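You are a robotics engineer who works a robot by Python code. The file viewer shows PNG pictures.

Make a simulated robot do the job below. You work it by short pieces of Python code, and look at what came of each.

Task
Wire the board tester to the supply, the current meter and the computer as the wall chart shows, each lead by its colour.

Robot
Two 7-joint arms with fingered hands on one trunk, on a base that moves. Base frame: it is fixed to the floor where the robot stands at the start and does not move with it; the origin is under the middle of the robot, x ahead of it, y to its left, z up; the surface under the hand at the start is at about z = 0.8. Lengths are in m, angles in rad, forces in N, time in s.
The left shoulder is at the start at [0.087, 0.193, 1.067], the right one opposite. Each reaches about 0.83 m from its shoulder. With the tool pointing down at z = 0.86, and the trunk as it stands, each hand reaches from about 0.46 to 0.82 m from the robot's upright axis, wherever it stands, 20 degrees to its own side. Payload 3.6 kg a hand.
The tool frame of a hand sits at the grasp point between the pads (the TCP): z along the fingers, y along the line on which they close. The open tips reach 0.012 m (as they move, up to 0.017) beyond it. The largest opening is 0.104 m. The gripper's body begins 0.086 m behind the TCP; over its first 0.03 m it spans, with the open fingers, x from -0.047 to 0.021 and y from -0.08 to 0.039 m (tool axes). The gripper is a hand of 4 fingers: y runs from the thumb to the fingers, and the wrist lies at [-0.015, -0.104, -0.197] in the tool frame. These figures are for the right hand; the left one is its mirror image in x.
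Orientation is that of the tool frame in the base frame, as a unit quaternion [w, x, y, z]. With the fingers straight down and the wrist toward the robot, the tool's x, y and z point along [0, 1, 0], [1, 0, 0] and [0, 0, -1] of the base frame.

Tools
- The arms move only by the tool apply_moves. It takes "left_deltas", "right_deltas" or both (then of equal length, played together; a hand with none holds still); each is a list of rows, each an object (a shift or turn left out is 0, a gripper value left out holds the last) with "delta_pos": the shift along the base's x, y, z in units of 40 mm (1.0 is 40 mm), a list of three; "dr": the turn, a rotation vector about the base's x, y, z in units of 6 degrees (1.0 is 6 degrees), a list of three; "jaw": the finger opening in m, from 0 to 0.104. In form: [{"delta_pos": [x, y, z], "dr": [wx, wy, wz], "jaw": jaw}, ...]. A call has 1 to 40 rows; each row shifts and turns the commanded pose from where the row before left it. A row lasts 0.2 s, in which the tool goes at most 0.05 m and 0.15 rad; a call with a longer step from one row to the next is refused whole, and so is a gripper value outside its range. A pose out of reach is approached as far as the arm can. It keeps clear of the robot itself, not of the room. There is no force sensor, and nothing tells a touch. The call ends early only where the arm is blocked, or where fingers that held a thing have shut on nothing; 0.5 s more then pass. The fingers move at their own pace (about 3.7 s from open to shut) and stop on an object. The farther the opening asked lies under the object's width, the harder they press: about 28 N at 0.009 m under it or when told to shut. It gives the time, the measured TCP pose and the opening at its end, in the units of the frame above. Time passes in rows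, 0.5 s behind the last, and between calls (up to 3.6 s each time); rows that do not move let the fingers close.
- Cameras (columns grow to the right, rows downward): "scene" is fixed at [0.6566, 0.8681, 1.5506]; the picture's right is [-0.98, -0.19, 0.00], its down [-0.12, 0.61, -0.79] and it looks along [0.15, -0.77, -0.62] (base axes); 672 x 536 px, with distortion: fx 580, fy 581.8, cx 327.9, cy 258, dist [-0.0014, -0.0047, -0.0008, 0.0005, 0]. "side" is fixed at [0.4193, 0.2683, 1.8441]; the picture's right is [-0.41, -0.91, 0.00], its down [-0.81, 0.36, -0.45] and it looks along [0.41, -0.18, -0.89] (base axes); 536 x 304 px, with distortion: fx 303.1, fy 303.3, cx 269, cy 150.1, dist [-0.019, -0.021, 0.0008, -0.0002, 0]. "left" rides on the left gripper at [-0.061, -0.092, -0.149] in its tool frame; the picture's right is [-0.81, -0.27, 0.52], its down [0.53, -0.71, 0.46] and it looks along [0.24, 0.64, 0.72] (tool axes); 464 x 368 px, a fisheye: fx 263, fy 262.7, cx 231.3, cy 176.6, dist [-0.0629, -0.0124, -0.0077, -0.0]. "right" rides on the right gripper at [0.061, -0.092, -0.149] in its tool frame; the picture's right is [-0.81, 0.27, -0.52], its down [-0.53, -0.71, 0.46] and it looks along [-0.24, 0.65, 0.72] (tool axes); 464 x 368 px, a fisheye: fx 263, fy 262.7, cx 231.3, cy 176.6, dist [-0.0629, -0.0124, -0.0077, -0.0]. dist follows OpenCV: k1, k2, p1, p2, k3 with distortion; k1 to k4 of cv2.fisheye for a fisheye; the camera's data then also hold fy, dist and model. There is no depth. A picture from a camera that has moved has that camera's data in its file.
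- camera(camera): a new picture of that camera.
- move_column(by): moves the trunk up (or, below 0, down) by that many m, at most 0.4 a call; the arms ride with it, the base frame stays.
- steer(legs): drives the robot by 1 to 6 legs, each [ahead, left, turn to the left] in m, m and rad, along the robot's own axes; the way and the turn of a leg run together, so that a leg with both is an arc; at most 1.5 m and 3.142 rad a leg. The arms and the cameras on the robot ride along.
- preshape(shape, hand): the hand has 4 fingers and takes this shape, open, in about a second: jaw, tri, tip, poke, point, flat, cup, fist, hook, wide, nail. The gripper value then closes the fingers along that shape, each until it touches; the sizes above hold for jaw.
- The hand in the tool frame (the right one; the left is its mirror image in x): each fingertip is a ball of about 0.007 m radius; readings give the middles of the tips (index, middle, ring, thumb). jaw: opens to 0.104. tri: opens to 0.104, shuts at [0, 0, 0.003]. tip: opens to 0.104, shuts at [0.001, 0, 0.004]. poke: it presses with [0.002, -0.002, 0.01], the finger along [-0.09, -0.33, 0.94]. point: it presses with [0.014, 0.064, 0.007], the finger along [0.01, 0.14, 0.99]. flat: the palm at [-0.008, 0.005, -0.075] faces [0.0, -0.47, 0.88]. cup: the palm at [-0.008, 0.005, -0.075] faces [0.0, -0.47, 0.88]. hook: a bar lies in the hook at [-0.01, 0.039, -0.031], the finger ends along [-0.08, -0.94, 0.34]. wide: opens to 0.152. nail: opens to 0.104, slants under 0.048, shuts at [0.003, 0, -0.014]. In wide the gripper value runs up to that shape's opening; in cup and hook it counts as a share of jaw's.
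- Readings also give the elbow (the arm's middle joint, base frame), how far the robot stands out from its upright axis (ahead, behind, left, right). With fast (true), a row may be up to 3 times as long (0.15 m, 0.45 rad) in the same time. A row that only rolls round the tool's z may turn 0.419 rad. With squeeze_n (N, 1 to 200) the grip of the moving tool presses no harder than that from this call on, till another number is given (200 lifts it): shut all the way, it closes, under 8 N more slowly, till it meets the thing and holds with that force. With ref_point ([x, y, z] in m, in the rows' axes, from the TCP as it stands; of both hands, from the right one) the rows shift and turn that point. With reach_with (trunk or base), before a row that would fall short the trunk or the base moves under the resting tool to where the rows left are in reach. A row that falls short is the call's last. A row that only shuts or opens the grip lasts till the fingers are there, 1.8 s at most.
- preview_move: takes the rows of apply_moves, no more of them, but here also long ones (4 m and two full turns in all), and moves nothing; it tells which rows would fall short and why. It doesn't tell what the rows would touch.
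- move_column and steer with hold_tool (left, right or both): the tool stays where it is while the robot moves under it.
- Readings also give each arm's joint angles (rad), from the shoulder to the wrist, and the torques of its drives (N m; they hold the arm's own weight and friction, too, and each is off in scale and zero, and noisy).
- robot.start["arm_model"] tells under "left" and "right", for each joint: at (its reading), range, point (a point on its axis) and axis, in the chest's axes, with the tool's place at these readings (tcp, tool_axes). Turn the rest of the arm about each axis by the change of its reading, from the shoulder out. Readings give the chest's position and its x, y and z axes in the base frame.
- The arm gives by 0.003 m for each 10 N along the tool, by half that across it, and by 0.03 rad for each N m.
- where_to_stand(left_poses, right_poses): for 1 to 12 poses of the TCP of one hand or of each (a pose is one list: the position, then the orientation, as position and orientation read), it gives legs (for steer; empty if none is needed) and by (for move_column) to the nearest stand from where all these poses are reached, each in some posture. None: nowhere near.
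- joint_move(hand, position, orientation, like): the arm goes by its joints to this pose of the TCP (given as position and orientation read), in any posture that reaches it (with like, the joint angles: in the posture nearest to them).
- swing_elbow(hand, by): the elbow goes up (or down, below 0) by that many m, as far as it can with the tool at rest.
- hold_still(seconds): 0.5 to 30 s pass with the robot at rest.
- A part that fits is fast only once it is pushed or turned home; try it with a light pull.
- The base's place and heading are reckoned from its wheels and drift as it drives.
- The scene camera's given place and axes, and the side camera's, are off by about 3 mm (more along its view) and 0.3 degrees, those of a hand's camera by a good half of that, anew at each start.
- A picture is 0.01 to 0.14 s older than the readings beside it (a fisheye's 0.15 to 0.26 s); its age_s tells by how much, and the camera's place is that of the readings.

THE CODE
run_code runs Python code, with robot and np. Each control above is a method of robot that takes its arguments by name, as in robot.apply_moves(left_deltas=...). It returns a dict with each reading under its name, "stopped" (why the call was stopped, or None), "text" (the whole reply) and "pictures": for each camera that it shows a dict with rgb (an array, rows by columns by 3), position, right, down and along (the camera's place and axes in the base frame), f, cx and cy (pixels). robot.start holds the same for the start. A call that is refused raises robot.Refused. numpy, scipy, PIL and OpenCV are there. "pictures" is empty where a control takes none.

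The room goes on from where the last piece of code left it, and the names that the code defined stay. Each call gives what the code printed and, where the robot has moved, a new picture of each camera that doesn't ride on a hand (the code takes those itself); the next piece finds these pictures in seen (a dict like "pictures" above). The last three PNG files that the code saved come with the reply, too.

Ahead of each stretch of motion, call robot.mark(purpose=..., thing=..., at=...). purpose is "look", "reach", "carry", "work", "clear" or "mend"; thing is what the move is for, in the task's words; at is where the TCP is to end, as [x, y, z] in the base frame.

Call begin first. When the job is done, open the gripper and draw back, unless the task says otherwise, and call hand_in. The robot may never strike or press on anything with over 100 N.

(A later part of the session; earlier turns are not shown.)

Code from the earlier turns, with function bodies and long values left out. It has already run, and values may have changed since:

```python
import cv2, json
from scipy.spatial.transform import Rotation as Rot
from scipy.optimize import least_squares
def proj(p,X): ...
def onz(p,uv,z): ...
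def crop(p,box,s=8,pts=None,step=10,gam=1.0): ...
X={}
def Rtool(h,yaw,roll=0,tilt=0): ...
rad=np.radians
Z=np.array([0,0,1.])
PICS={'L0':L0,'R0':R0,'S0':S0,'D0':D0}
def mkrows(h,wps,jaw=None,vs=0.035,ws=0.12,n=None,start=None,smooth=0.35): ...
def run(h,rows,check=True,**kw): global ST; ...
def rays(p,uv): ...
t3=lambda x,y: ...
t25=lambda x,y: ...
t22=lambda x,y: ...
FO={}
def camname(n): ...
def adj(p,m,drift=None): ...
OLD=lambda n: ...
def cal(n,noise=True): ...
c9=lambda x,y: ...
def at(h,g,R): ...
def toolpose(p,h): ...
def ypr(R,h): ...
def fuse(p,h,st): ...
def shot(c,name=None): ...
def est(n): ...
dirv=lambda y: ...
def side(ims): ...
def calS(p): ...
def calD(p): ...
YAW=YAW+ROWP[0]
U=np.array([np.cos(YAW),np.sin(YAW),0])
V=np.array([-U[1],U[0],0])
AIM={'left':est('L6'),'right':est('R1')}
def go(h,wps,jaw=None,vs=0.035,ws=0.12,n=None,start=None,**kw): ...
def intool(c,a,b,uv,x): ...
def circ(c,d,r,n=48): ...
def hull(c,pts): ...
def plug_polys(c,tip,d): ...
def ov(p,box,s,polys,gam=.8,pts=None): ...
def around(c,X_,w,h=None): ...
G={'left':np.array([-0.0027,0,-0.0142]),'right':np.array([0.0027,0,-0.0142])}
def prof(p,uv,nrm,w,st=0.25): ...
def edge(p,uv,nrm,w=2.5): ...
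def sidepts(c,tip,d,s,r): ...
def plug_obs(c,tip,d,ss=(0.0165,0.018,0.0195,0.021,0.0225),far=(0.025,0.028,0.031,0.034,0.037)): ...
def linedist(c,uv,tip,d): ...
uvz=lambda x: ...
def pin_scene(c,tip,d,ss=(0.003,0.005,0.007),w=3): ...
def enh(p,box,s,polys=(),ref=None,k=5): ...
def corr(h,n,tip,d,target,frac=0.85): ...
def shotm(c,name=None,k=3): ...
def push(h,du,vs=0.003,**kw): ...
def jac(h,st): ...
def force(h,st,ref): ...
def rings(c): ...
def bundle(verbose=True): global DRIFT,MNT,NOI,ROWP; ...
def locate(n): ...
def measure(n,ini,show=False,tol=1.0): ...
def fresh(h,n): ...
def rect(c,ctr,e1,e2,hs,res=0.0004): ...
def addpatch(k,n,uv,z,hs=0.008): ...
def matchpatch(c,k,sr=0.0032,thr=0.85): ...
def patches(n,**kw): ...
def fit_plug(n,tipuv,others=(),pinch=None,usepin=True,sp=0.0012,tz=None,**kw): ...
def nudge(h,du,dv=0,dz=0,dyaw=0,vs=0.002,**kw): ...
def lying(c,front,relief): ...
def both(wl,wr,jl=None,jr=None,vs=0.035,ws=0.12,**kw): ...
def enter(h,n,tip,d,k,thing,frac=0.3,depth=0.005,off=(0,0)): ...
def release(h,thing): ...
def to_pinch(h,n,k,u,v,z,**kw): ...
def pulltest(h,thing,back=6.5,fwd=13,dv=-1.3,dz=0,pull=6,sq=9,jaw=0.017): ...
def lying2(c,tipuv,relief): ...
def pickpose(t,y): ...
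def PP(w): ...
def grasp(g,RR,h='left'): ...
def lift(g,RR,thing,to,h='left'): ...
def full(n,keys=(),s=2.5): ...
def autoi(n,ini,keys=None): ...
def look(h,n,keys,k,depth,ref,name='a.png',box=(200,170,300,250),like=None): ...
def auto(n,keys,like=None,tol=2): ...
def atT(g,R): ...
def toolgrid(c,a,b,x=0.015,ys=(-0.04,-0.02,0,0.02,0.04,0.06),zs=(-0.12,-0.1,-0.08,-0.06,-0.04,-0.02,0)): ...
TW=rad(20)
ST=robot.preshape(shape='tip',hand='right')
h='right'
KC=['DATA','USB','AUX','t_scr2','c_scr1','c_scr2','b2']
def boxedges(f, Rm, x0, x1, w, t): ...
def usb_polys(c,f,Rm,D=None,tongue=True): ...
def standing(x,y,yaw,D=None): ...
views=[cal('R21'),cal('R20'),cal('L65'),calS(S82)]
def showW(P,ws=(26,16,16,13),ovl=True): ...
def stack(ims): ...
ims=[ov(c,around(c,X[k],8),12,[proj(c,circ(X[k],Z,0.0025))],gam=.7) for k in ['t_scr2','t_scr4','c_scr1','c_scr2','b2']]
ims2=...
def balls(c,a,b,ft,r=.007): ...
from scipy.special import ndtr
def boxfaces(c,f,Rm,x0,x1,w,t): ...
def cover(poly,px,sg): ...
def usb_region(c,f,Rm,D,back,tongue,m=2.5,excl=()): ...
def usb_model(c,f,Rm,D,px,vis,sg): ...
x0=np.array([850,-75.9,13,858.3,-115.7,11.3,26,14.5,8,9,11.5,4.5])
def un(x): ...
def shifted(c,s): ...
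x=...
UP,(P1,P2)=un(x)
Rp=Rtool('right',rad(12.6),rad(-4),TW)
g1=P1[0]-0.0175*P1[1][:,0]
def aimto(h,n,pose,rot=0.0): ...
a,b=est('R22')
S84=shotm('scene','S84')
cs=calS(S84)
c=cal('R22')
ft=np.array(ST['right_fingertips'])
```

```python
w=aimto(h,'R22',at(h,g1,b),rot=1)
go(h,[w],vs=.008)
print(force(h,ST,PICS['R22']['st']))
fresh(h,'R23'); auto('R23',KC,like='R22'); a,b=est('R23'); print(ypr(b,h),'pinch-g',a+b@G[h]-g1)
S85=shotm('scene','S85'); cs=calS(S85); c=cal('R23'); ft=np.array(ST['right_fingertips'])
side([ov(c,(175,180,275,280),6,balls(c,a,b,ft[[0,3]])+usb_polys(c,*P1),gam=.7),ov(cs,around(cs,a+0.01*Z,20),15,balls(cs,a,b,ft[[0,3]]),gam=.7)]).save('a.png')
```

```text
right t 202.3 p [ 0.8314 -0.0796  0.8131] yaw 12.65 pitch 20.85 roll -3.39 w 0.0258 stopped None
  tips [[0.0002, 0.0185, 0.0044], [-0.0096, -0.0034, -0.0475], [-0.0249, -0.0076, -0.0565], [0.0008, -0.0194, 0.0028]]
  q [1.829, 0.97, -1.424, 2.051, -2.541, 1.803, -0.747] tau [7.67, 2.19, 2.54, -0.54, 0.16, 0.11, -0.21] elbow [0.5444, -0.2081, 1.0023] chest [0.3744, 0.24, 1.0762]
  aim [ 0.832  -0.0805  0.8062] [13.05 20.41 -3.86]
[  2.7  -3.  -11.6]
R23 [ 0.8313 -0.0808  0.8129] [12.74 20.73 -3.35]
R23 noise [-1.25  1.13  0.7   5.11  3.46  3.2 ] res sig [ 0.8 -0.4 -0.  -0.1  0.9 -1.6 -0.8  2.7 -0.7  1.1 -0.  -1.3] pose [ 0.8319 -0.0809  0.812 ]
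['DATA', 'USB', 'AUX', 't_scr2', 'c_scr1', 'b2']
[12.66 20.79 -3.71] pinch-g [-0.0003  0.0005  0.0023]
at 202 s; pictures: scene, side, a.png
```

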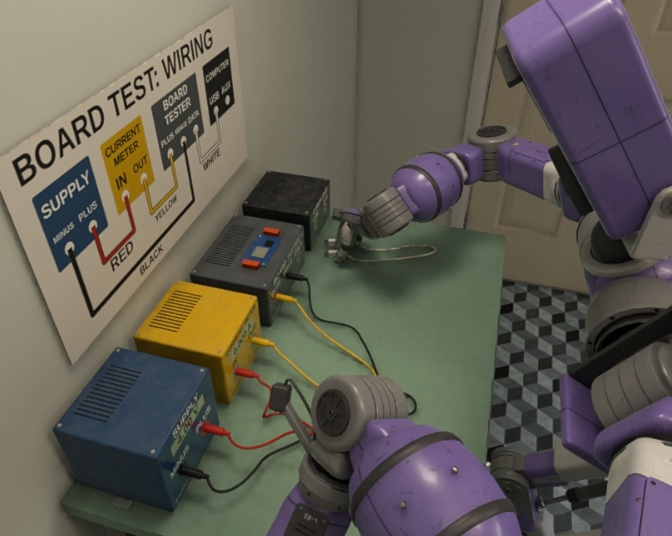

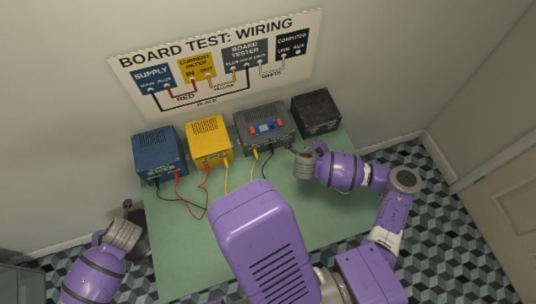

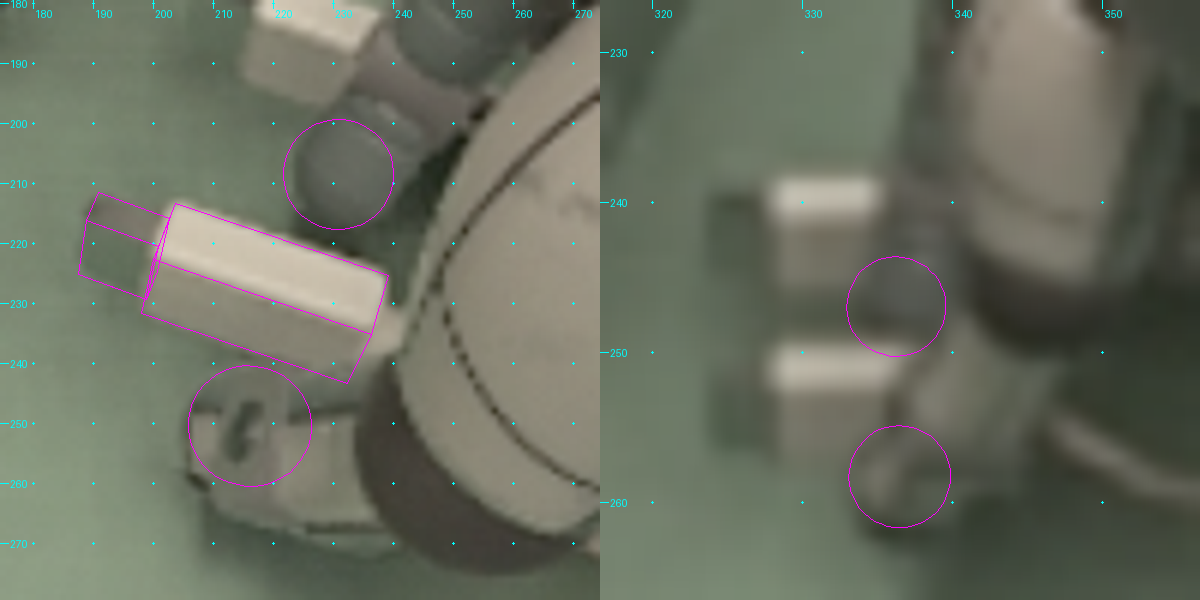

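```python
p,R=AIM[h]; p1=p+0.0045*Z
run(h,mkrows(h,[(p1,R)],None,n=1,start=(p,R))+[{'jaw':0.0}],check=False,squeeze_n=12); AIM[h]=(p1,R)
print(force(h,ST,PICS['R22']['st']))
fresh(h,'R24'); auto('R24',KC,like='R23'); a,b=est('R24'); print(ypr(b,h),'pinch-g',a+b@G[h]-g1)
S86=shotm('scene','S86'); cs=calS(S86); c=cal('R24'); ft=np.array(ST['right_fingertips'])
side([ov(c,(175,180,275,280),6,usb_polys(c,*P1),gam=.7),ov(cs,around(cs,a+0.01*Z,20),15,usb_polys(cs,*P1),gam=.7)]).save('a.png')
```

```text
right t 204.3 p [ 0.8318 -0.0793  0.8128] yaw 12.97 pitch 20.81 roll -3.80 w 0.0042 stopped None
  tips [[0.0007, 0.0067, 0.0039], [-0.0084, -0.0032, -0.0514], [-0.0253, -0.0064, -0.0605], [0.0008, -0.011, 0.0033]]
  q [1.829, 0.967, -1.426, 2.054, -2.548, 1.81, -0.744] tau [10.85, 1.79, 4.84, 0.63, -0.32, 0.43, -0.07] elbow [0.5454, -0.2076, 1.0024] chest [0.3745, 0.2395, 1.0771]
[-0.5 -1.7 -3.3]
R24 [ 0.8319 -0.0789  0.8132] [12.94 20.84 -3.72]
R24 noise [ 0.52  0.99  1.16  3.2   2.01 -5.34] res sig [-0.7 -1.   0.8 -0.5  0.5  0.5 -0.3  1.1 -0.1 -0.1] pose [ 0.831  -0.08    0.8122]
['USB', 'AUX', 't_scr2', 'c_scr1', 'b2']
[13.2  20.59 -3.95] pinch-g [-0.0013  0.0014  0.0026]
at 204 s; pictures: scene, side, a.png
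```

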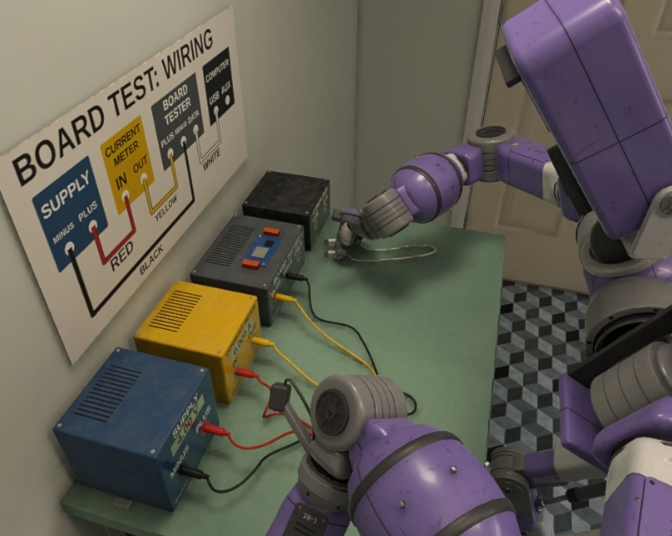

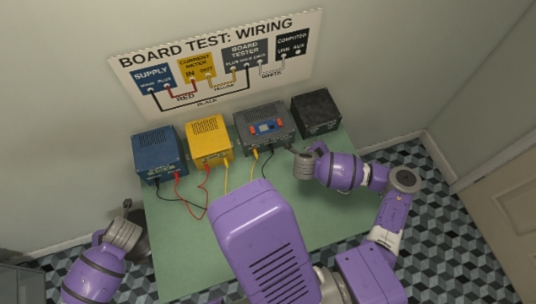

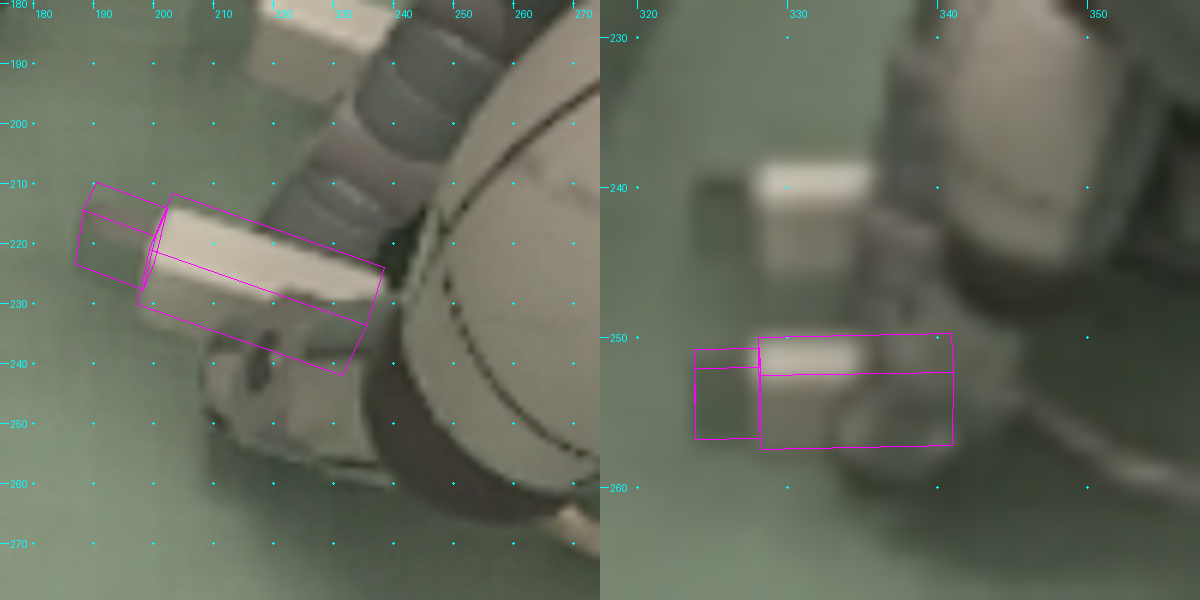

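```python
Ri=Rtool(h,YAW,rad(84),TW)
robot.mark(purpose='carry',thing='white lead plug to the board tester DATA',at=at(h,X['DATA']-0.018*U,Ri)[0].tolist())
p,R=AIM[h]
go(h,[(p+0.018*Z,R)],n=2,squeeze_n=18)
assert ST['right_grip_width']>0.002
fresh(h,'R25'); auto('R25',KC,like='R22'); a,b=est('R25')
S87=shotm('scene','S87'); cs=calS(S87); c=cal('R25')
a0,b0=est('R24'); REL=(b0.T@(P1[0]+0.0015*V-a0),b0.T@P1[1])
Pn=(a+b@REL[0],b@REL[1])
side([ov(c,(175,190,265,265),7,usb_polys(c,*Pn),gam=.8),ov(cs,around(cs,Pn[0],14),18,usb_polys(cs,*Pn),gam=.7)]).save('a.png')
```

```text
right t 205.2 p [ 0.8325 -0.0809  0.8293] yaw 12.85 pitch 20.68 roll -3.88 w 0.0035 stopped None
  tips [[0.0007, 0.0067, 0.0039], [-0.0096, -0.002, -0.0589], [-0.0252, -0.0038, -0.0657], [0.001, -0.0122, 0.0034]]
  q [1.859, 0.972, -1.405, 2.063, -2.517, 1.838, -0.77] tau [13.05, 0.91, 6.46, 1.1, -0.61, 0.28, -0.05] elbow [0.5447, -0.2123, 1.0068] chest [0.3748, 0.2391, 1.0771]
  aim [ 0.832  -0.0805  0.8287] [13.05 20.41 -3.86]
R25 [ 0.8332 -0.0811  0.831 ] [12.95 20.69 -3.9 ]
R25 noise [-0.21  2.57  2.41  1.16  5.14 -5.75] res sig [-1.  -0.6  0.8 -0.8 -0.1  0.8 -0.1  0.5  0.9  0.4] pose [ 0.8317 -0.0818  0.8279]
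['USB', 'AUX', 't_scr2', 'c_scr1', 'c_scr2']
at 205 s; pictures: scene, side, a.png
```

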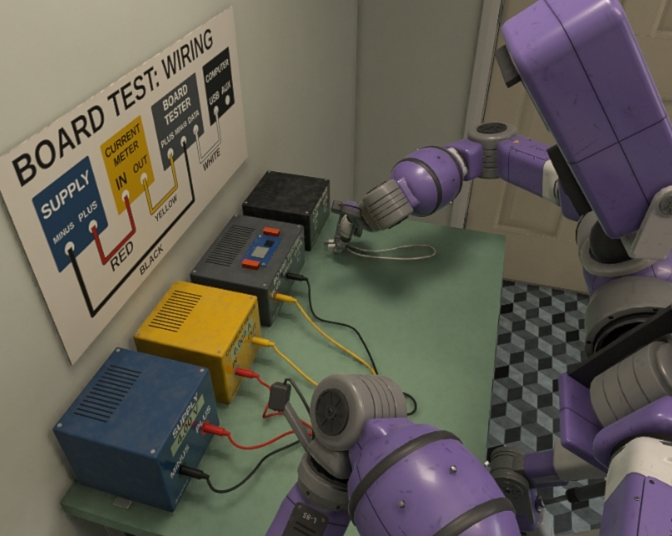

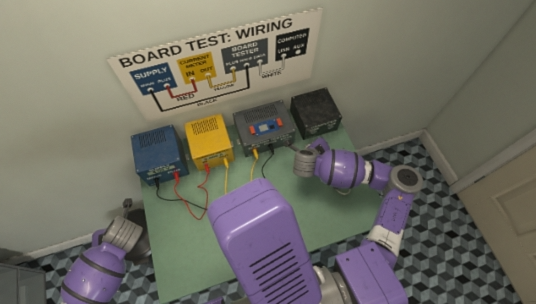

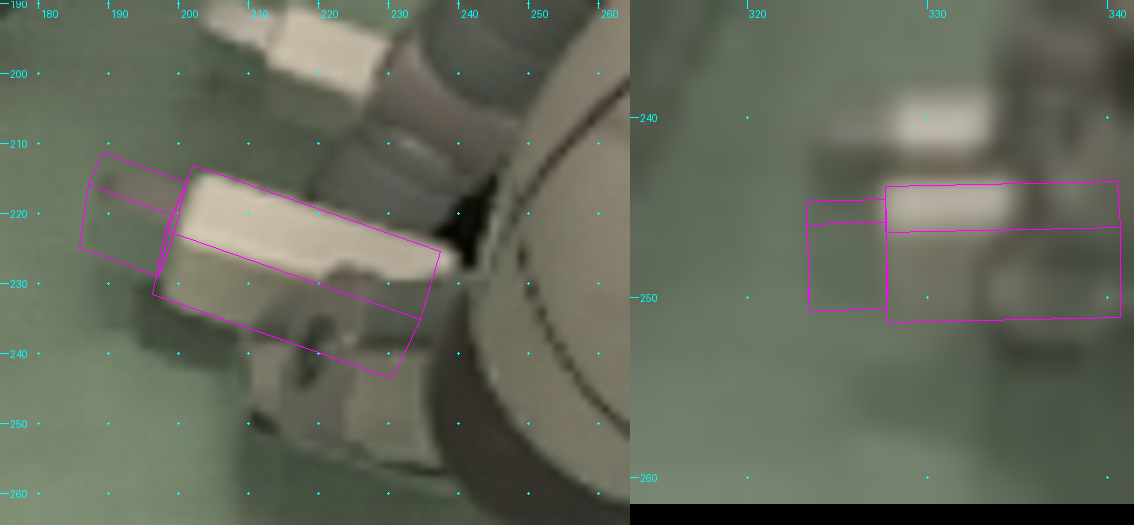

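```python
Rs=Rtool(h,YAW,rad(78),TW)
go(h,[at(h,np.array([0.836,-0.058,0.853]),Rtool(h,rad(6),rad(22),TW)),at(h,X['DATA']-0.050*U+0.008*Z,Rs)],vs=.02,ws=.11)
fresh(h,'R26'); S88=shotm('scene','S88'); cs=calS(S88)
print(force(h,ST,PICS['R25']['st']))
NOI['R26']=np.zeros(6)
full('R26',[k for k in X if k in ('DATA','USB','TM','TP','t_scr1','t_scr2','c_scr1','b1','b2','m_scr','m_scr2','t_scr4','t_scr3')]).save('a.png')
crop(cs,(280,215,370,290),10,gam=.7).save('b.png')
```

```text
right t 208.9 p [ 0.8459 -0.0126  0.8499] yaw -25.31 pitch 4.13 roll 78.69 w 0.0033 stopped None
  tips [[0.0007, 0.0067, 0.0039], [-0.0096, -0.002, -0.0589], [-0.0252, -0.0038, -0.0657], [0.0022, -0.0121, 0.0033]]
  q [1.497, 1.178, -0.953, 1.733, -1.316, 1.033, -0.902] tau [11.38, 5.99, 7.14, 1.91, 0.49, -0.57, -0.07] elbow [0.4735, -0.2405, 0.9913] chest [0.3747, 0.2392, 1.0775]
  aim [ 0.8464 -0.0111  0.851 ] [-24.89   4.08  78.7 ]
R26 [ 0.8459 -0.0131  0.8502] [-25.15   4.24  78.66]
[-3.7 -3.   5.2]
at 209 s; pictures: scene, side, a.png, b.png
```

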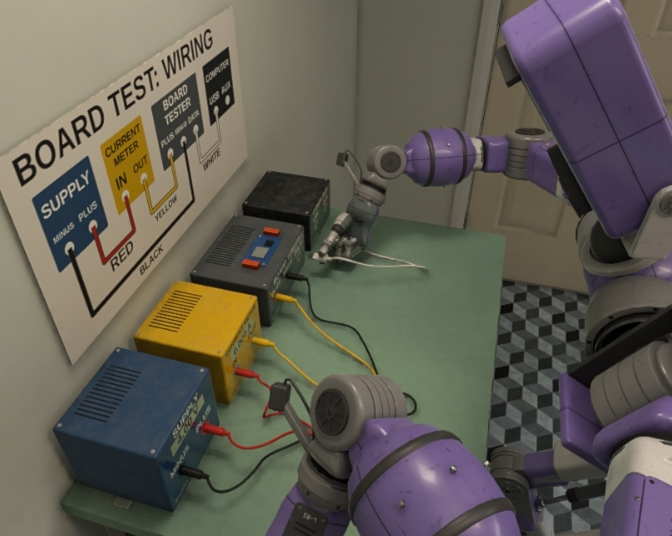

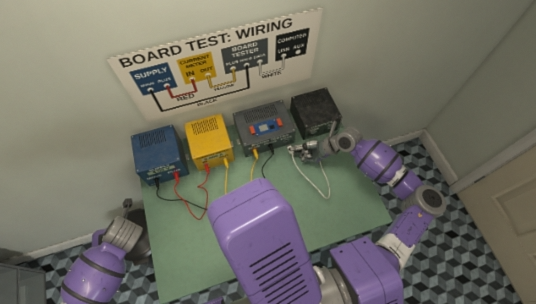

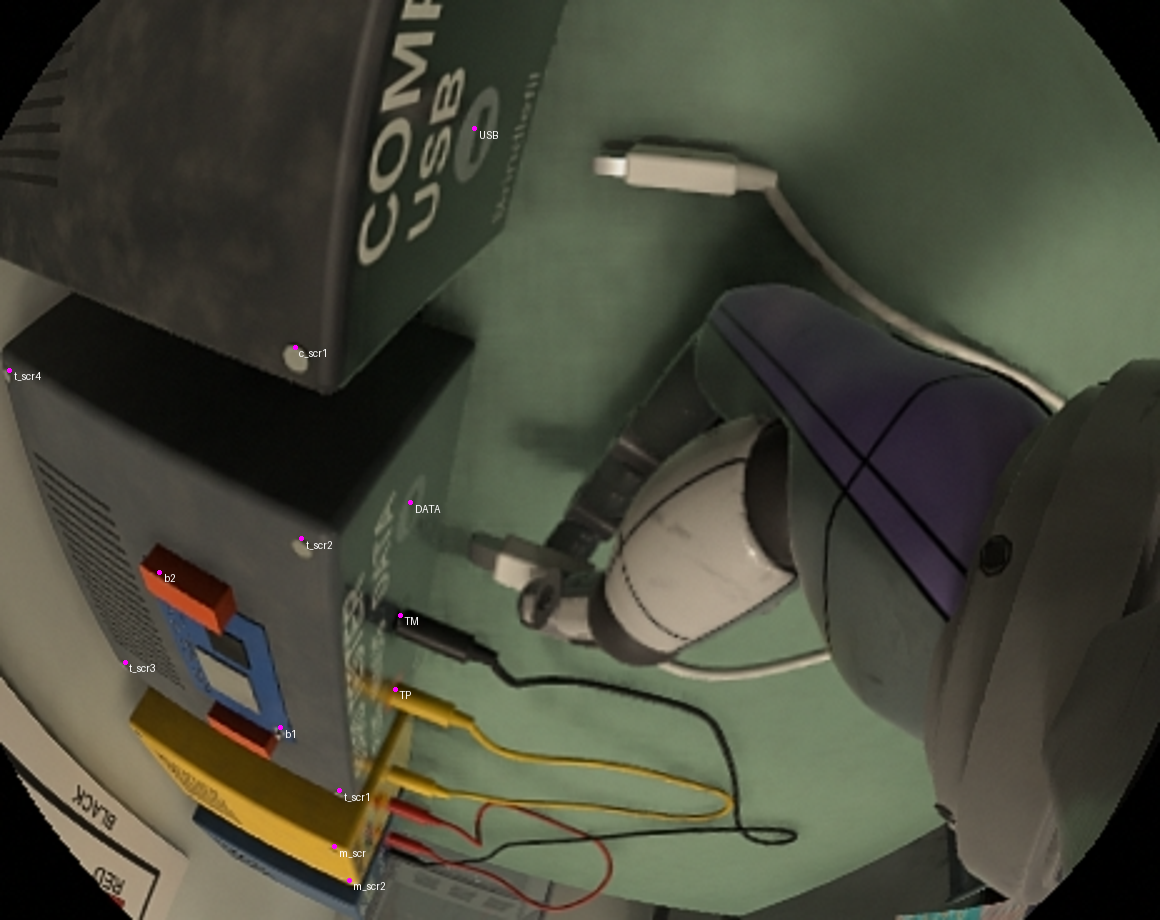

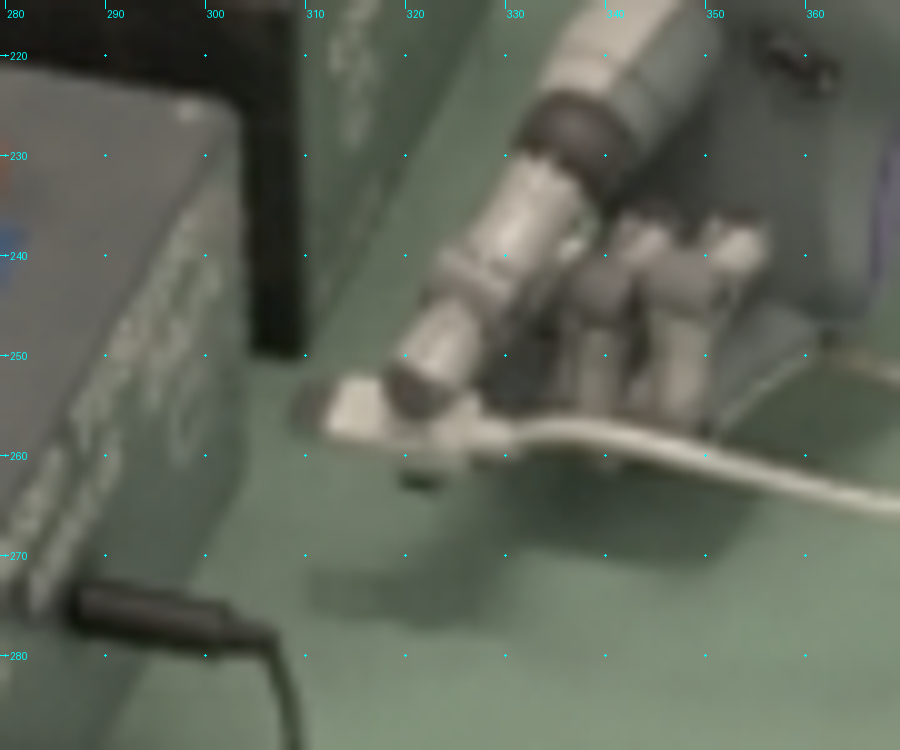

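```python
autoi('R26',{'c_scr1':(296,358),'t_scr2':(302,548),'USB':(476,135),'DATA':(411,510),'t_scr1':(339,796),'b1':(280,734)})
c=cal('R26'); a,b=est('R26')
print({k:(FO['R26'][k]-proj(c,X[k])[0]).round(2) for k in FO['R26']})
RF=Rtool('right',YAW,rad(90))   # level plug
def pang(Rm,R0=None):
    r=np.degrees(uvz(Rot.from_matrix(Rm@(RF if R0 is None else R0).T).as_rotvec())); return 'about U %.1f V %.1f Z %.1f'%tuple(r)
def fit_usb(P,vs,prior=None,D=None,sr=8,it=3):
    # vs: list of (cam,back,tongue,excl,sigma,weight)
    D=D or UP; x=np.zeros(6)
    un=lambda x:(P[0]+x[:3]*1e-3,Rot.from_rotvec(np.radians(x[3:])).as_matrix()@P[1])
    for i in range(it):
        regs=[usb_region(c,*un(x),D,back,tg,m=2.5,excl=ex) for c,back,tg,ex,sg,w in vs]
        def f(x):
            r=[usb_model(v[0],*un(x),D,*rg,v[4])*v[5]/15 for v,rg in zip(vs,regs)]+[x[:3]/4,x[3:]/sr]
            if prior: r.append(prior(*un(x)))
            return np.concatenate(r)
        so=least_squares(f,x,loss='soft_l1'); x=so.x
    print('moved',x.round(2),'sd',np.sqrt(np.diag(np.linalg.inv(so.jac.T@so.jac))).round(2),'rms',(15*so.fun.std()).round(1))
    return un(x)
Pn=(a+b@REL[0],b@REL[1])
THUMB=[(206,270),(206,238),(209,233),(216,229),(219,225),(225,225),(232,228),(260,228),(260,270)]
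INDEX=[(216,219),(222,205),(260,205),(260,235),(236,226)]
Pn=fit_usb(Pn,[(c,0.014,True,[THUMB,INDEX],.6,1),(cs,0.03,True,[(321,251,5.5),(328.5,258,3),(329,252,4),(321,263,2.5)],.65,1.5)])
print(uvz(Pn[0]-X['DATA']),pang(Pn[1]),'| hand',pang(b,Rtool(h,YAW,rad(90),TW)),'in tool',b.T@(Pn[0]-a), 'pinch in plug',Pn[1].T@(a+b@(ft[0]+ft[3])/2-Pn[0]))
stack([side([ov(c,(180,200,245,250),9,usb_polys(c,*Pn),gam=.8),ov(cs,around(cs,Pn[0]-0.006*U,14,10),21,usb_polys(cs,*Pn),gam=.7)]),side([crop(c,(180,200,245,250),9,gam=.8),crop(c,(230,45,320,90),7,gam=.8)])]).save('a.png')
```

```text
R26 noise [-0.73 -1.71  0.76  3.    2.67 -1.87] res sig [-0.7 -0.4 -0.2  0.1  0.4  0.3 -0.2  0.2  0.3  0.1  0.5 -0.7] pose [ 0.8468 -0.0143  0.8482]
['chip1', 'chip2']
R26 noise [-0.68 -2.57  1.08 -1.25  1.7  -5.18] res sig [-0.6 -0.4  0.  -1.  -0.4  0.4  0.7  0.2 -1.6  0.6  0.8 -1.2  0.8  0.7  0.   0.4] pose [ 0.8468 -0.0143  0.8481]
['c_scr1', 't_scr2', 'USB', 'DATA', 't_scr1', 'b1', 'chip1', 'chip2']
{'c_scr1': array([0.31, 0.22]), 't_scr2': array([-0.  ,  0.42]), 'USB': array([ 0.15, -0.19]), 'DATA': array([-0.24, -0.08]), 't_scr1': array([ 0.42, -0.14]), 'b1': array([-0.23,  0.34]), 'chip1': array([-0.22, -0.21]), 'chip2': array([-0.  , -0.13])}
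moved [-0.88 -1.38  0.57  8.15  6.89  3.08] sd [0.04 0.12 0.1  0.38 0.48 0.42] rms 16.6
[-0.0311 -0.0015  0.0052] about U -0.8 V 6.4 Z 4.3 | hand about U -12.1 V -0.2 Z 0.0 in tool [ 0.0165 -0.0014  0.0112] pinch in plug [-0.0175  0.001  -0.0002]
at 209 s; pictures: a.png
```

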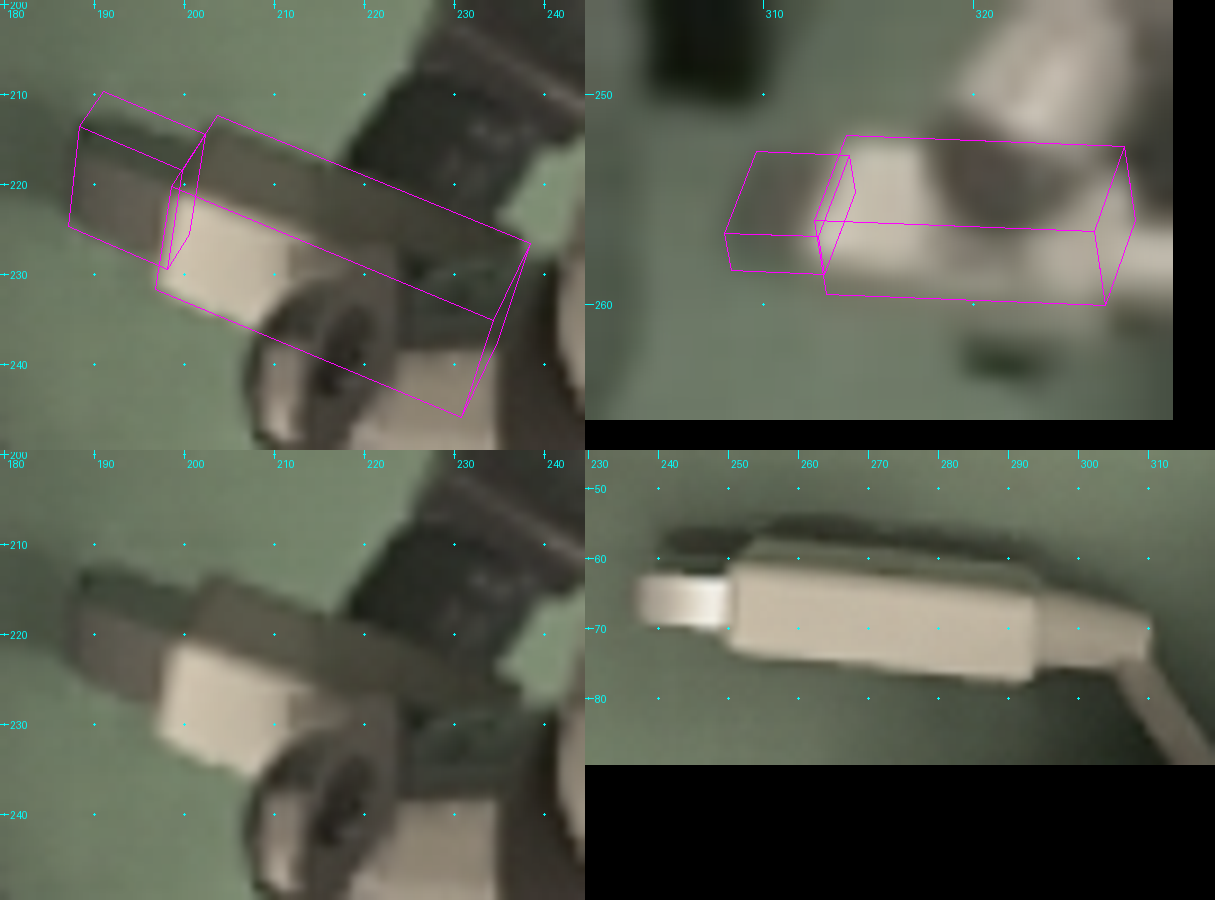

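```python
def lin(c,g=2.2):
    q=dict(c); q['rgb']=255*(np.clip(np.asarray(c['rgb'],float),0,255)/255)**g*1.3; return q
c22,c23,c21,c26=[cal(n) for n in('R22','R23','R21','R26')]
print(onz(c26,np.array((250.5,66.5)),0.8125),onz(c26,np.array((293.5,71.5)),0.8125))
f2=onz(c26,np.array((250.5,66.5)),0.8125); r2=onz(c26,np.array((293.5,71.5)),0.8125); y2=np.degrees(np.arctan2(*(f2-r2)[[1,0]]))
for gm in (1.0,2.2):
    VS=[(lin(c22,gm),0,1,[(220,252,14),(237,241,6),(250,230,11)]),(lin(c23,gm),0,1,[(220,251,14),(240,234,6),(231,208,10.5),(252,222,11)]),(lin(c21,gm),1,1,[(231,208,10),(239,227,5)]),
        (lin(views[3],gm),0,1,[(343,253,3)]),(lin(views[3],gm),1,1,[(343,242,3)]),(lin(views[2],gm),0,1,[(354,46,3.5)]),(lin(c26,gm),2,1,[(301,70,8)]),(lin(c26,gm),3,0.014,[THUMB,INDEX]),(lin(cs,gm),3,1,[(321,251,5.5),(328.5,258,3),(329,252,4),(321,263,2.5)])]
    def un(x):
        D=dict(L=x[0]*1e-3,W=x[1]*1e-3,T=x[2]*1e-3,tl=x[3]*1e-3,tw=x[4]*1e-3,tt=x[5]*1e-3)
        Ps=[standing(x[6+3*i]*1e-3,x[7+3*i]*1e-3,x[8+3*i],D) for i in range(3)]
        Ps[2]=(Ps[2][0],Ps[2][1]@Rot.from_rotvec([rad(x[21]),0,0]).as_matrix())
        return D,Ps+[(Pn[0]+x[15:18]*1e-3,Rot.from_rotvec(np.radians(x[18:21])).as_matrix()@Pn[1])]
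    x=np.r_[26.5,14,7.6,8.5,11,4.2,850.4,-76.6,12.6,858.5,-116.3,11.5,f2[0]*1e3,f2[1]*1e3,y2,np.zeros(7),.6,np.zeros(12)]
    for it in range(2):
        D,Ps=un(x); regs=[usb_region(c_,*Ps[i],D,bk,True,m=2.2,excl=ex) for c_,i,bk,ex in VS]
        def f(x):
            D,Ps=un(x); sh=np.r_[x[23:],np.zeros(6)].reshape(-1,2)
            return np.concatenate([usb_model(shifted(v[0],s),*Ps[v[1]],D,*rg,x[22])/10 for v,rg,s in zip(VS,regs,sh)]+[x[23:]/.3])
        so=least_squares(f,x,loss='soft_l1',max_nfev=25); x=so.x
    print(gm,so.cost,x.round(2))
    D,Ps=un(x); print(uvz(Ps[3][0]-X['DATA']),pang(Ps[3][1]))
    if gm==1.0: R1_=(D,Ps)
stack([side([ov(c26,(180,200,245,250),7,usb_polys(c26,*Ps[3],D),gam=.8),ov(cs,around(cs,Pn[0]-0.006*U,14,10),17,usb_polys(cs,*Ps[3],D),gam=.7)]),side([ov(c23,(180,200,245,250),7,usb_polys(c23,*Ps[0],D),gam=.8),ov(c26,(230,45,320,90),7,usb_polys(c26,*Ps[2],D),gam=.8)])]).save('a.png')
```

```text
[ 0.8588 -0.1174  0.8125] [ 0.8326 -0.1216  0.8125]
1.0 6897.459257655206 [  27.01   13.37    8.12    8.01   10.09    4.78  848.33  -72.14   13.29  858.74 -116.23   10.91  858.88 -117.4     9.98    0.06   -0.23    0.48
   -1.2    -1.92   -0.71   -3.49    0.75   -0.05   -5.52    0.01   -5.74    0.03   -0.17   -0.51   -1.44    0.25    0.04    1.54   -1.7 ]
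[-0.0311 -0.0018  0.0057] about U -1.9 V 4.4 Z 3.5
2.2 5694.020985585499 [  26.68   13.12    8.02    7.29   10.46    4.59  848.45  -72.91   13.01  858.76 -116.63   11.75  858.93 -117.61    9.93   -0.29   -0.14    0.27
   -1.54    1.13   -1.1    -6.09    0.72   -0.14   -4.94   -0.13   -5.21   -0.16    0.09   -0.42   -1.29    0.34    0.12    1.1    -1.61]
[-0.0314 -0.0017  0.0055] about U -2.3 V 7.4 Z 3.1
at 209 s; pictures: a.png
```

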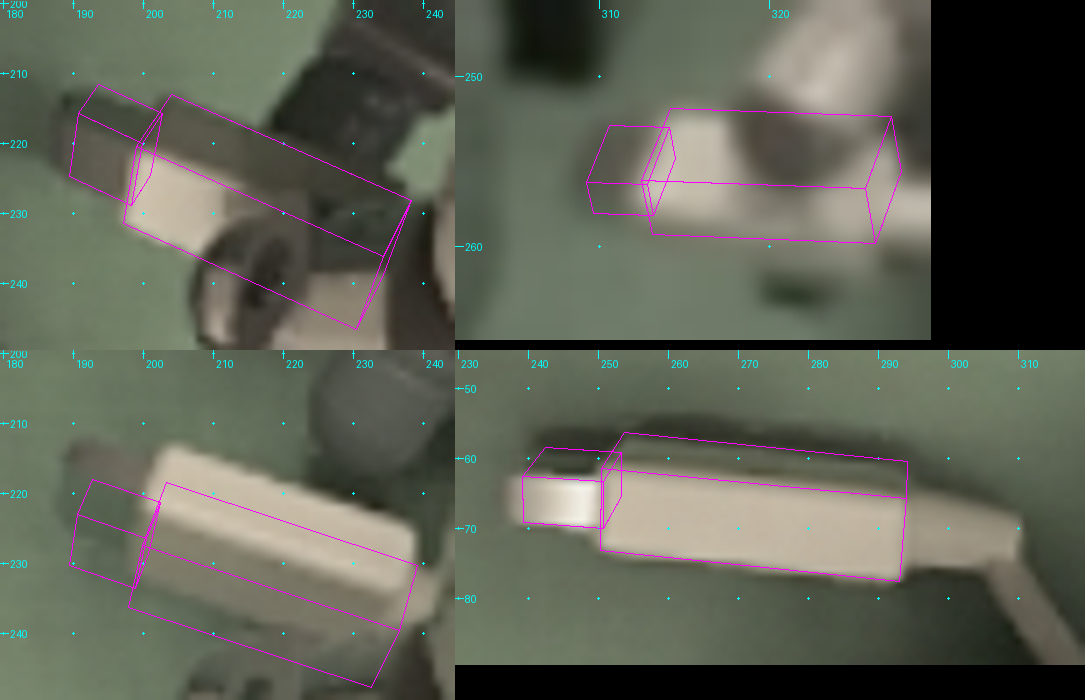

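```python
from scipy.ndimage import map_coordinates,gaussian_filter1d
def inexcl(u,excl):
    for e in excl:
        if len(e)==3 and np.isscalar(e[0]):
            if np.hypot(u[0]-e[0],u[1]-e[1])<e[2]: return True
        elif cv2.pointPolygonTest(np.array(e,np.float32),(float(u[0]),float(u[1])),True)>-1: return True
    return False
def alledges(P,D): return boxedges(*P,-D['L'],0,D['W'],D['T'])+boxedges(*P,0,D['tl'],D['tw'],D['tt'])
def edge_obs(c,P,D,excl=(),sr=2.0,gm=1.5,thr=5):
    I=255*(np.clip(np.asarray(c['rgb'],float),0,255)/255)**gm; out=[]; ss=np.arange(-sr-1,sr+1.01,.1)
    bh=cv2.convexHull(np.concatenate([proj(c,np.array(e[:2])) for e in alledges(P,D)[:12]]).astype(np.float32))
    for i,(a,b,n1,n2) in enumerate(alledges(P,D)):
        v=c['position']-(a+b)/2; v/=np.linalg.norm(v)
        if max(v@n1,v@n2)<0.3: continue
        if i>=12 and max((a-P[0])@P[1][:,0],(b-P[0])@P[1][:,0])<1e-4: continue
        ua,ub=proj(c,np.array([a,b])); L=np.linalg.norm(ub-ua)
        if L<3: continue
        t=(ub-ua)/L; n=np.array([-t[1],t[0]])
        for s in np.linspace(1.4,L-1.4,max(1,int((L-2.8)/1.2)+1)):
            u=ua+s*t
            if inexcl(u,excl) or (i>=12 and cv2.pointPolygonTest(bh,(float(u[0]),float(u[1])),True)>-1.5): continue
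            q=u+ss[:,None]*n; pr=np.stack([map_coordinates(I[int(u[1])-10:int(u[1])+11,int(u[0])-10:int(u[0])+11,k],[q[:,1]-int(u[1])+10,q[:,0]-int(u[0])+10],order=3) for k in range(3)],1)
            g=np.linalg.norm(gaussian_filter1d(pr,4,axis=0,order=1),axis=1)*10; m=abs(ss)<=sr; j=np.argmax(g*m)
            if abs(ss[j])>sr-.15 or g[j]<thr: continue
            out.append((i,q[j],g[j]))
    return out
def edge_res(c,P,D,obs):
    E=alledges(P,D); uv={i:proj(c,np.array(E[i][:2])) for i in {o[0] for o in obs}}; r=[]
    for i,q,g in obs:
        ua,ub=uv[i]; t=(ub-ua)/np.linalg.norm(ub-ua); r.append(((q-ua)@[-t[1],t[0]])/np.hypot(.2,4/g))
    return np.array(r)
VS=[(c22,[(220,252,13),(237,241,6),(250,230,11)],(850.4,-76.6,12.6)),(c23,[(220,251,13),(240,234,6),(231,208,10),(252,222,11)],(850.4,-76.6,12.6)),(c21,[(231,208,10),(239,227,5)],(858.5,-116.3,11.5)),
    (views[3],[(343,253,3)],(850.4,-76.6,12.6)),(views[3],[(343,242,3)],(858.5,-116.3,11.5)),(views[2],[(354,46,3.5)],(851,-76.6,12.6)),(c26,[(301,70,8)],(858.9,-117.5,10))]
def un(x):
    D=dict(L=x[0]*1e-3,W=x[1]*1e-3,T=x[2]*1e-3,tl=x[3]*1e-3,tw=x[4]*1e-3,tt=x[5]*1e-3)
    return D,[standing(x[6+3*i]*1e-3,x[7+3*i]*1e-3,x[8+3*i],D) for i in range(len(VS))]
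x=np.r_[26.5,13.3,8,8.5,10.3,4.2,np.ravel([v[2] for v in VS])]
for it in range(3):
    D,Ps=un(x); OB=[edge_obs(v[0],P,D,v[1],sr=1.6 if v[0]['model']=='fisheye' else 1.1) for v,P in zip(VS,Ps)]
    def f(x):
        D,Ps=un(x); return np.concatenate([edge_res(v[0],P,D,o) for v,P,o in zip(VS,Ps,OB)])
    so=least_squares(f,x,loss='cauchy'); x=so.x
print(x.round(2),np.median(abs(so.fun))); UP,Ps=un(x)
side([ov(c23,(180,200,245,250),8,usb_polys(c23,*Ps[1]),gam=.8,pts=[o[1] for o in OB[1]]),ov(c26,(230,45,320,90),7,usb_polys(c26,*Ps[6]),gam=.8,pts=[o[1] for o in OB[6]])]).save('a.png')
```

```text
[  27.3    13.52    8.2     9.25   11.72    4.56  850.72  -76.56   12.17  850.82  -76.54   12.2   858.24 -116.46   10.13  850.05  -76.65   12.7
  858.54 -116.05   11.03  850.51  -77.48   11.32  859.23 -117.18    9.57] 0.5396292662737774
at 209 s; pictures: a.png
```

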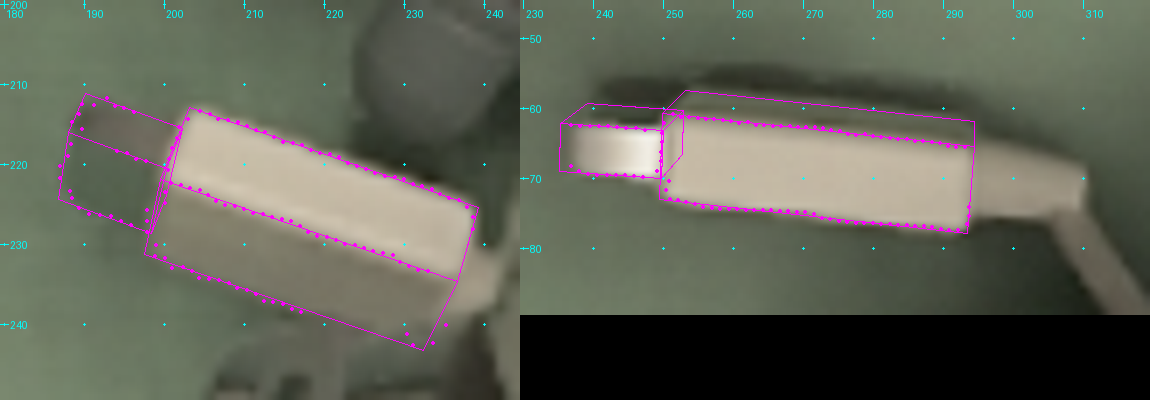

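```python
UP=dict(L=.027,W=.0135,T=.0081,tl=.0088,tw=.0110,tt=.0045)
def fit_edges(P,vs,sr0=6,it=4,prior=None,verbose=True):
    x=np.zeros(6); un=lambda x:(P[0]+x[:3]*1e-3,Rot.from_rotvec(np.radians(x[3:])).as_matrix()@P[1])
    for i in range(it):
        OB=[edge_obs(c_,un(x),UP,ex,sr=(2.5 if i==0 else 1.5) if c_['model']=='fisheye' else (1.4 if i==0 else 1.1)) for c_,ex in vs]
        def f(x): return np.concatenate([edge_res(v[0],un(x),UP,o) for v,o in zip(vs,OB)]+[x[:3]/3,x[3:]/sr0]+([prior(*un(x))] if prior else []))
        so=least_squares(f,x,loss='soft_l1' if i==0 else 'cauchy',f_scale=1.3); x=so.x
    if verbose: print('moved',x.round(2),'sd',np.sqrt(np.diag(np.linalg.inv(so.jac.T@so.jac))).round(2),'med',np.median(abs(so.fun)).round(2),[len(o) for o in OB])
    return un(x),OB
def sceneexcl(cs,P,pinch=-0.0175):
    f,Rm=P; up=-Rm[:,1]; E=[]
    for q,r in [(f+pinch*Rm[:,0]+0.010*up,4.6),(f+pinch*Rm[:,0]-0.010*up,3.6),(f-0.033*Rm[:,0],3.2)]:
        u=proj(cs,q)[0]; E.append((u[0],u[1],r))
    return E
def showU(c,cs,P,OB=None,name='a.png',extra=()):
    side([ov(c,(165,190,245,250),7,usb_polys(c,*P)+[proj(c,e) for e in extra],gam=.8,pts=[o[1] for o in OB[0]] if OB else None),ov(cs,around(cs,P[0]-0.003*U,16,11),19,usb_polys(cs,*P)+[proj(cs,e) for e in extra],gam=.7,pts=[o[1] for o in OB[1]] if OB else None)]).save(name)
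def slot(k): return np.array([X[k]+i*.006*V+j*.0023*Z for i,j in((-1,-1),(-1,1),(1,1),(1,-1))])
Pn,OB=fit_edges(R1_[1][3],[(c26,[THUMB,INDEX]),(cs,sceneexcl(cs,Pn))])
print(uvz(Pn[0]-X['DATA']),pang(Pn[1]),'pinch in plug',Pn[1].T@(a+b@(ft[0]+ft[3])/2-Pn[0]))
showU(c26,cs,Pn,OB,extra=[slot('DATA')])
```

```text
moved [ 0.08  0.83 -0.6  -1.36 -0.77  2.39] sd [0.09 0.24 0.2  0.51 1.11 1.14] med 0.67 [72, 13]
[-0.031  -0.0009  0.0051] about U -3.3 V 3.5 Z 5.8 pinch in plug [-0.0177  0.0001 -0.0004]
at 209 s; pictures: a.png
```

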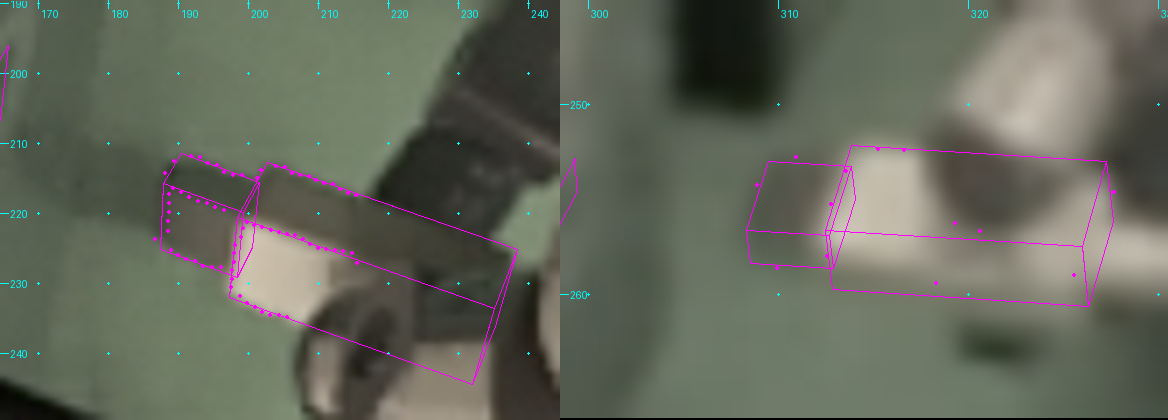

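```python
def axis_prior(obs):
    def pr(f,Rm):
        r=[]
        for c_,uv,off,sg in obs: r.append(linedist(c_,np.array(uv,float),f+Rm@np.array(off),Rm[:,0])/sg)
        return np.repeat(r,4)/2
    return pr
def colcentre(c,x,y0,y1):
    I=np.asarray(c['rgb'],float)[y0:y1+1,x,0]; w=np.clip(I-(I.max()+np.max([I[0],I[-1]]))/2*0.95,0,None); return x,(w@np.arange(y0,y1+1))/w.sum()
print([colcentre(cs,x_,254,262) for x_ in (327,328,329,330)])
print(np.asarray(cs['rgb'])[252:264,325:333,0].round())
stack([crop(c26,(222,215,246,235),22,gam=.5),crop(cs,(305,247,335,267),18,gam=.8)]).save('b.png')
P_,OB=fit_edges(R1_[1][3],[(c26,[THUMB,INDEX]),(cs,sceneexcl(cs,Pn))],prior=axis_prior([(cs,(329.5,258),(0,0,0),.0003),(c26,(235.3,226.3),(0,UP['T']/2,-UP['W']/2),.00012)]))
print(uvz(P_[0]-X['DATA']),pang(P_[1]),'pinch in plug',P_[1].T@(a+b@(ft[0]+ft[3])/2-P_[0]))
showU(c26,cs,P_,OB,extra=[np.array([P_[0]-0.027*P_[1][:,0],P_[0]-0.037*P_[1][:,0]])])
```

```text
[(327, np.float64(256.99435028248587)), (328, np.float64(257.7824179680646)), (329, np.float64(257.8403239803298)), (330, np.float64(257.9494917608435))]
[[124.  95.  57.  37.  32.  32.  34.  31.]
 [102.  80.  49.  30.  31.  33.  33.  35.]
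 [ 82. 100.  92.  45.  35.  37.  35.  32.]
 [102. 135. 134.  63.  38.  38.  35.  31.]
 [131. 144. 139.  93.  76.  61.  49.  53.]
 [149. 151. 158. 156. 150. 130. 102. 108.]
 [153. 149. 159. 166. 169. 160. 134. 125.]
 [141. 128. 124. 125. 127. 123.  99.  75.]
 [110.  94.  72.  73.  78.  80.  73.  51.]
 [ 95.  80.  50.  44.  48.  46.  42.  35.]
 [ 73.  68.  55.  47.  43.  37.  33.  33.]
 [ 62.  60.  55.  49.  43.  37.  33.  32.]]
moved [ 0.01  0.79 -0.57 -1.35 -2.89 -1.07] sd [0.09 0.22 0.19 0.52 0.57 0.63] med 0.85 [75, 10]
[-0.0311 -0.001   0.0051] about U -3.0 V 1.5 Z 2.3 pinch in plug [-0.0175 -0.0005 -0.0014]
at 209 s; pictures: b.png, a.png
```

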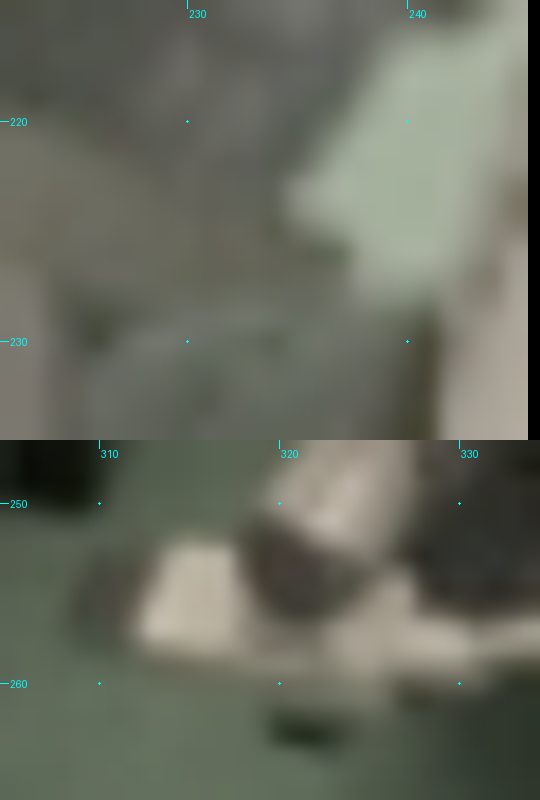

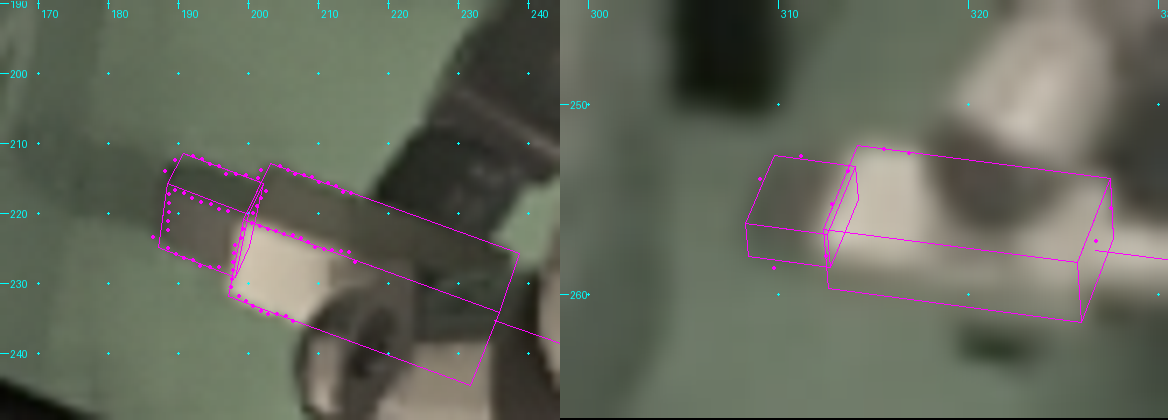

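```python
def corrU(h,n,P,target,frac=.8):
    a,b=est(n); dR=Rot.from_rotvec(Rot.from_matrix(RF@P[1].T).as_rotvec()*frac).as_matrix()
    anew=target+dR@(a-P[0]); return (AIM[h][0]+anew-a,dR@AIM[h][1])
def relof(n,P): a,b=est(n); return (b.T@(P[0]-a),b.T@P[1])
def fromrel(n,REL): a,b=est(n); return (a+b@REL[0],b@REL[1])
Pn=P_; REL=relof('R26',Pn)
w=corrU(h,'R26',Pn,X['DATA']-0.014*U,frac=.9)
go(h,[w],vs=.007,ws=.03)
KD=['c_scr1','t_scr2','USB','t_scr1','b1']
fresh(h,'R27'); auto('R27',KD,like='R26'); print(force(h,ST,PICS['R26']['st']))
S89=shotm('scene','S89',5); cs=calS(S89); c=cal('R27')
Pr=fromrel('R27',REL); print(uvz(Pr[0]-X['DATA']),pang(Pr[1]))
Pn,OB=fit_edges(Pr,[(c,[THUMB,INDEX]),(cs,sceneexcl(cs,Pr))],sr0=1.0)
print(uvz(Pn[0]-X['DATA']),pang(Pn[1]))
showU(c,cs,Pn,OB,extra=[slot('DATA')])
full('R27',list(FO['R27'])+['DATA'],2).save('b.png')
```

```text
right t 210.2 p [ 0.8623 -0.0099  0.8425] yaw -27.45 pitch 4.21 roll 81.67 w 0.0047 stopped None
  tips [[0.0007, 0.0067, 0.0039], [-0.0096, -0.002, -0.0589], [-0.0252, -0.0038, -0.0657], [0.0022, -0.0121, 0.0033]]
  q [1.471, 1.14, -0.944, 1.682, -1.306, 0.977, -0.922] tau [11.89, 5.29, 6.74, 2.28, 0.34, -0.61, -0.01] elbow [0.4798, -0.2358, 0.9807] chest [0.3746, 0.2391, 1.0775]
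  aim [ 0.8634 -0.011   0.8452] [-27.21   4.36  81.69]
R27 [ 0.8629 -0.011   0.8433] [-27.42   4.24  81.69]
R27 noise [ -1.71  -0.67   0.19   2.91   9.02 -18.71] res sig [-2.   0.4 -0.6 -0.4  0.7  0.1  0.4  0.2 -0.4  0.7  1.1 -0.8  0.6 -0.6] pose [ 0.8627 -0.0117  0.8422]
['c_scr1', 't_scr2', 'USB', 't_scr1', 'b1', 'chip1', 'chip2']
[ 1.1  1.4 -1. ]
[-0.0154  0.0026 -0.0001] about U -0.6 V 0.1 Z 1.1
moved [ 0.63  0.77 -1.01  0.56 -0.58 -0.64] sd [0.13 0.38 0.3  0.53 0.79 0.94] med 0.88 [70, 14]
[-0.0149  0.0034 -0.0011] about U 0.0 V -0.4 Z 0.4
at 210 s; pictures: scene, side, a.png, b.png
```

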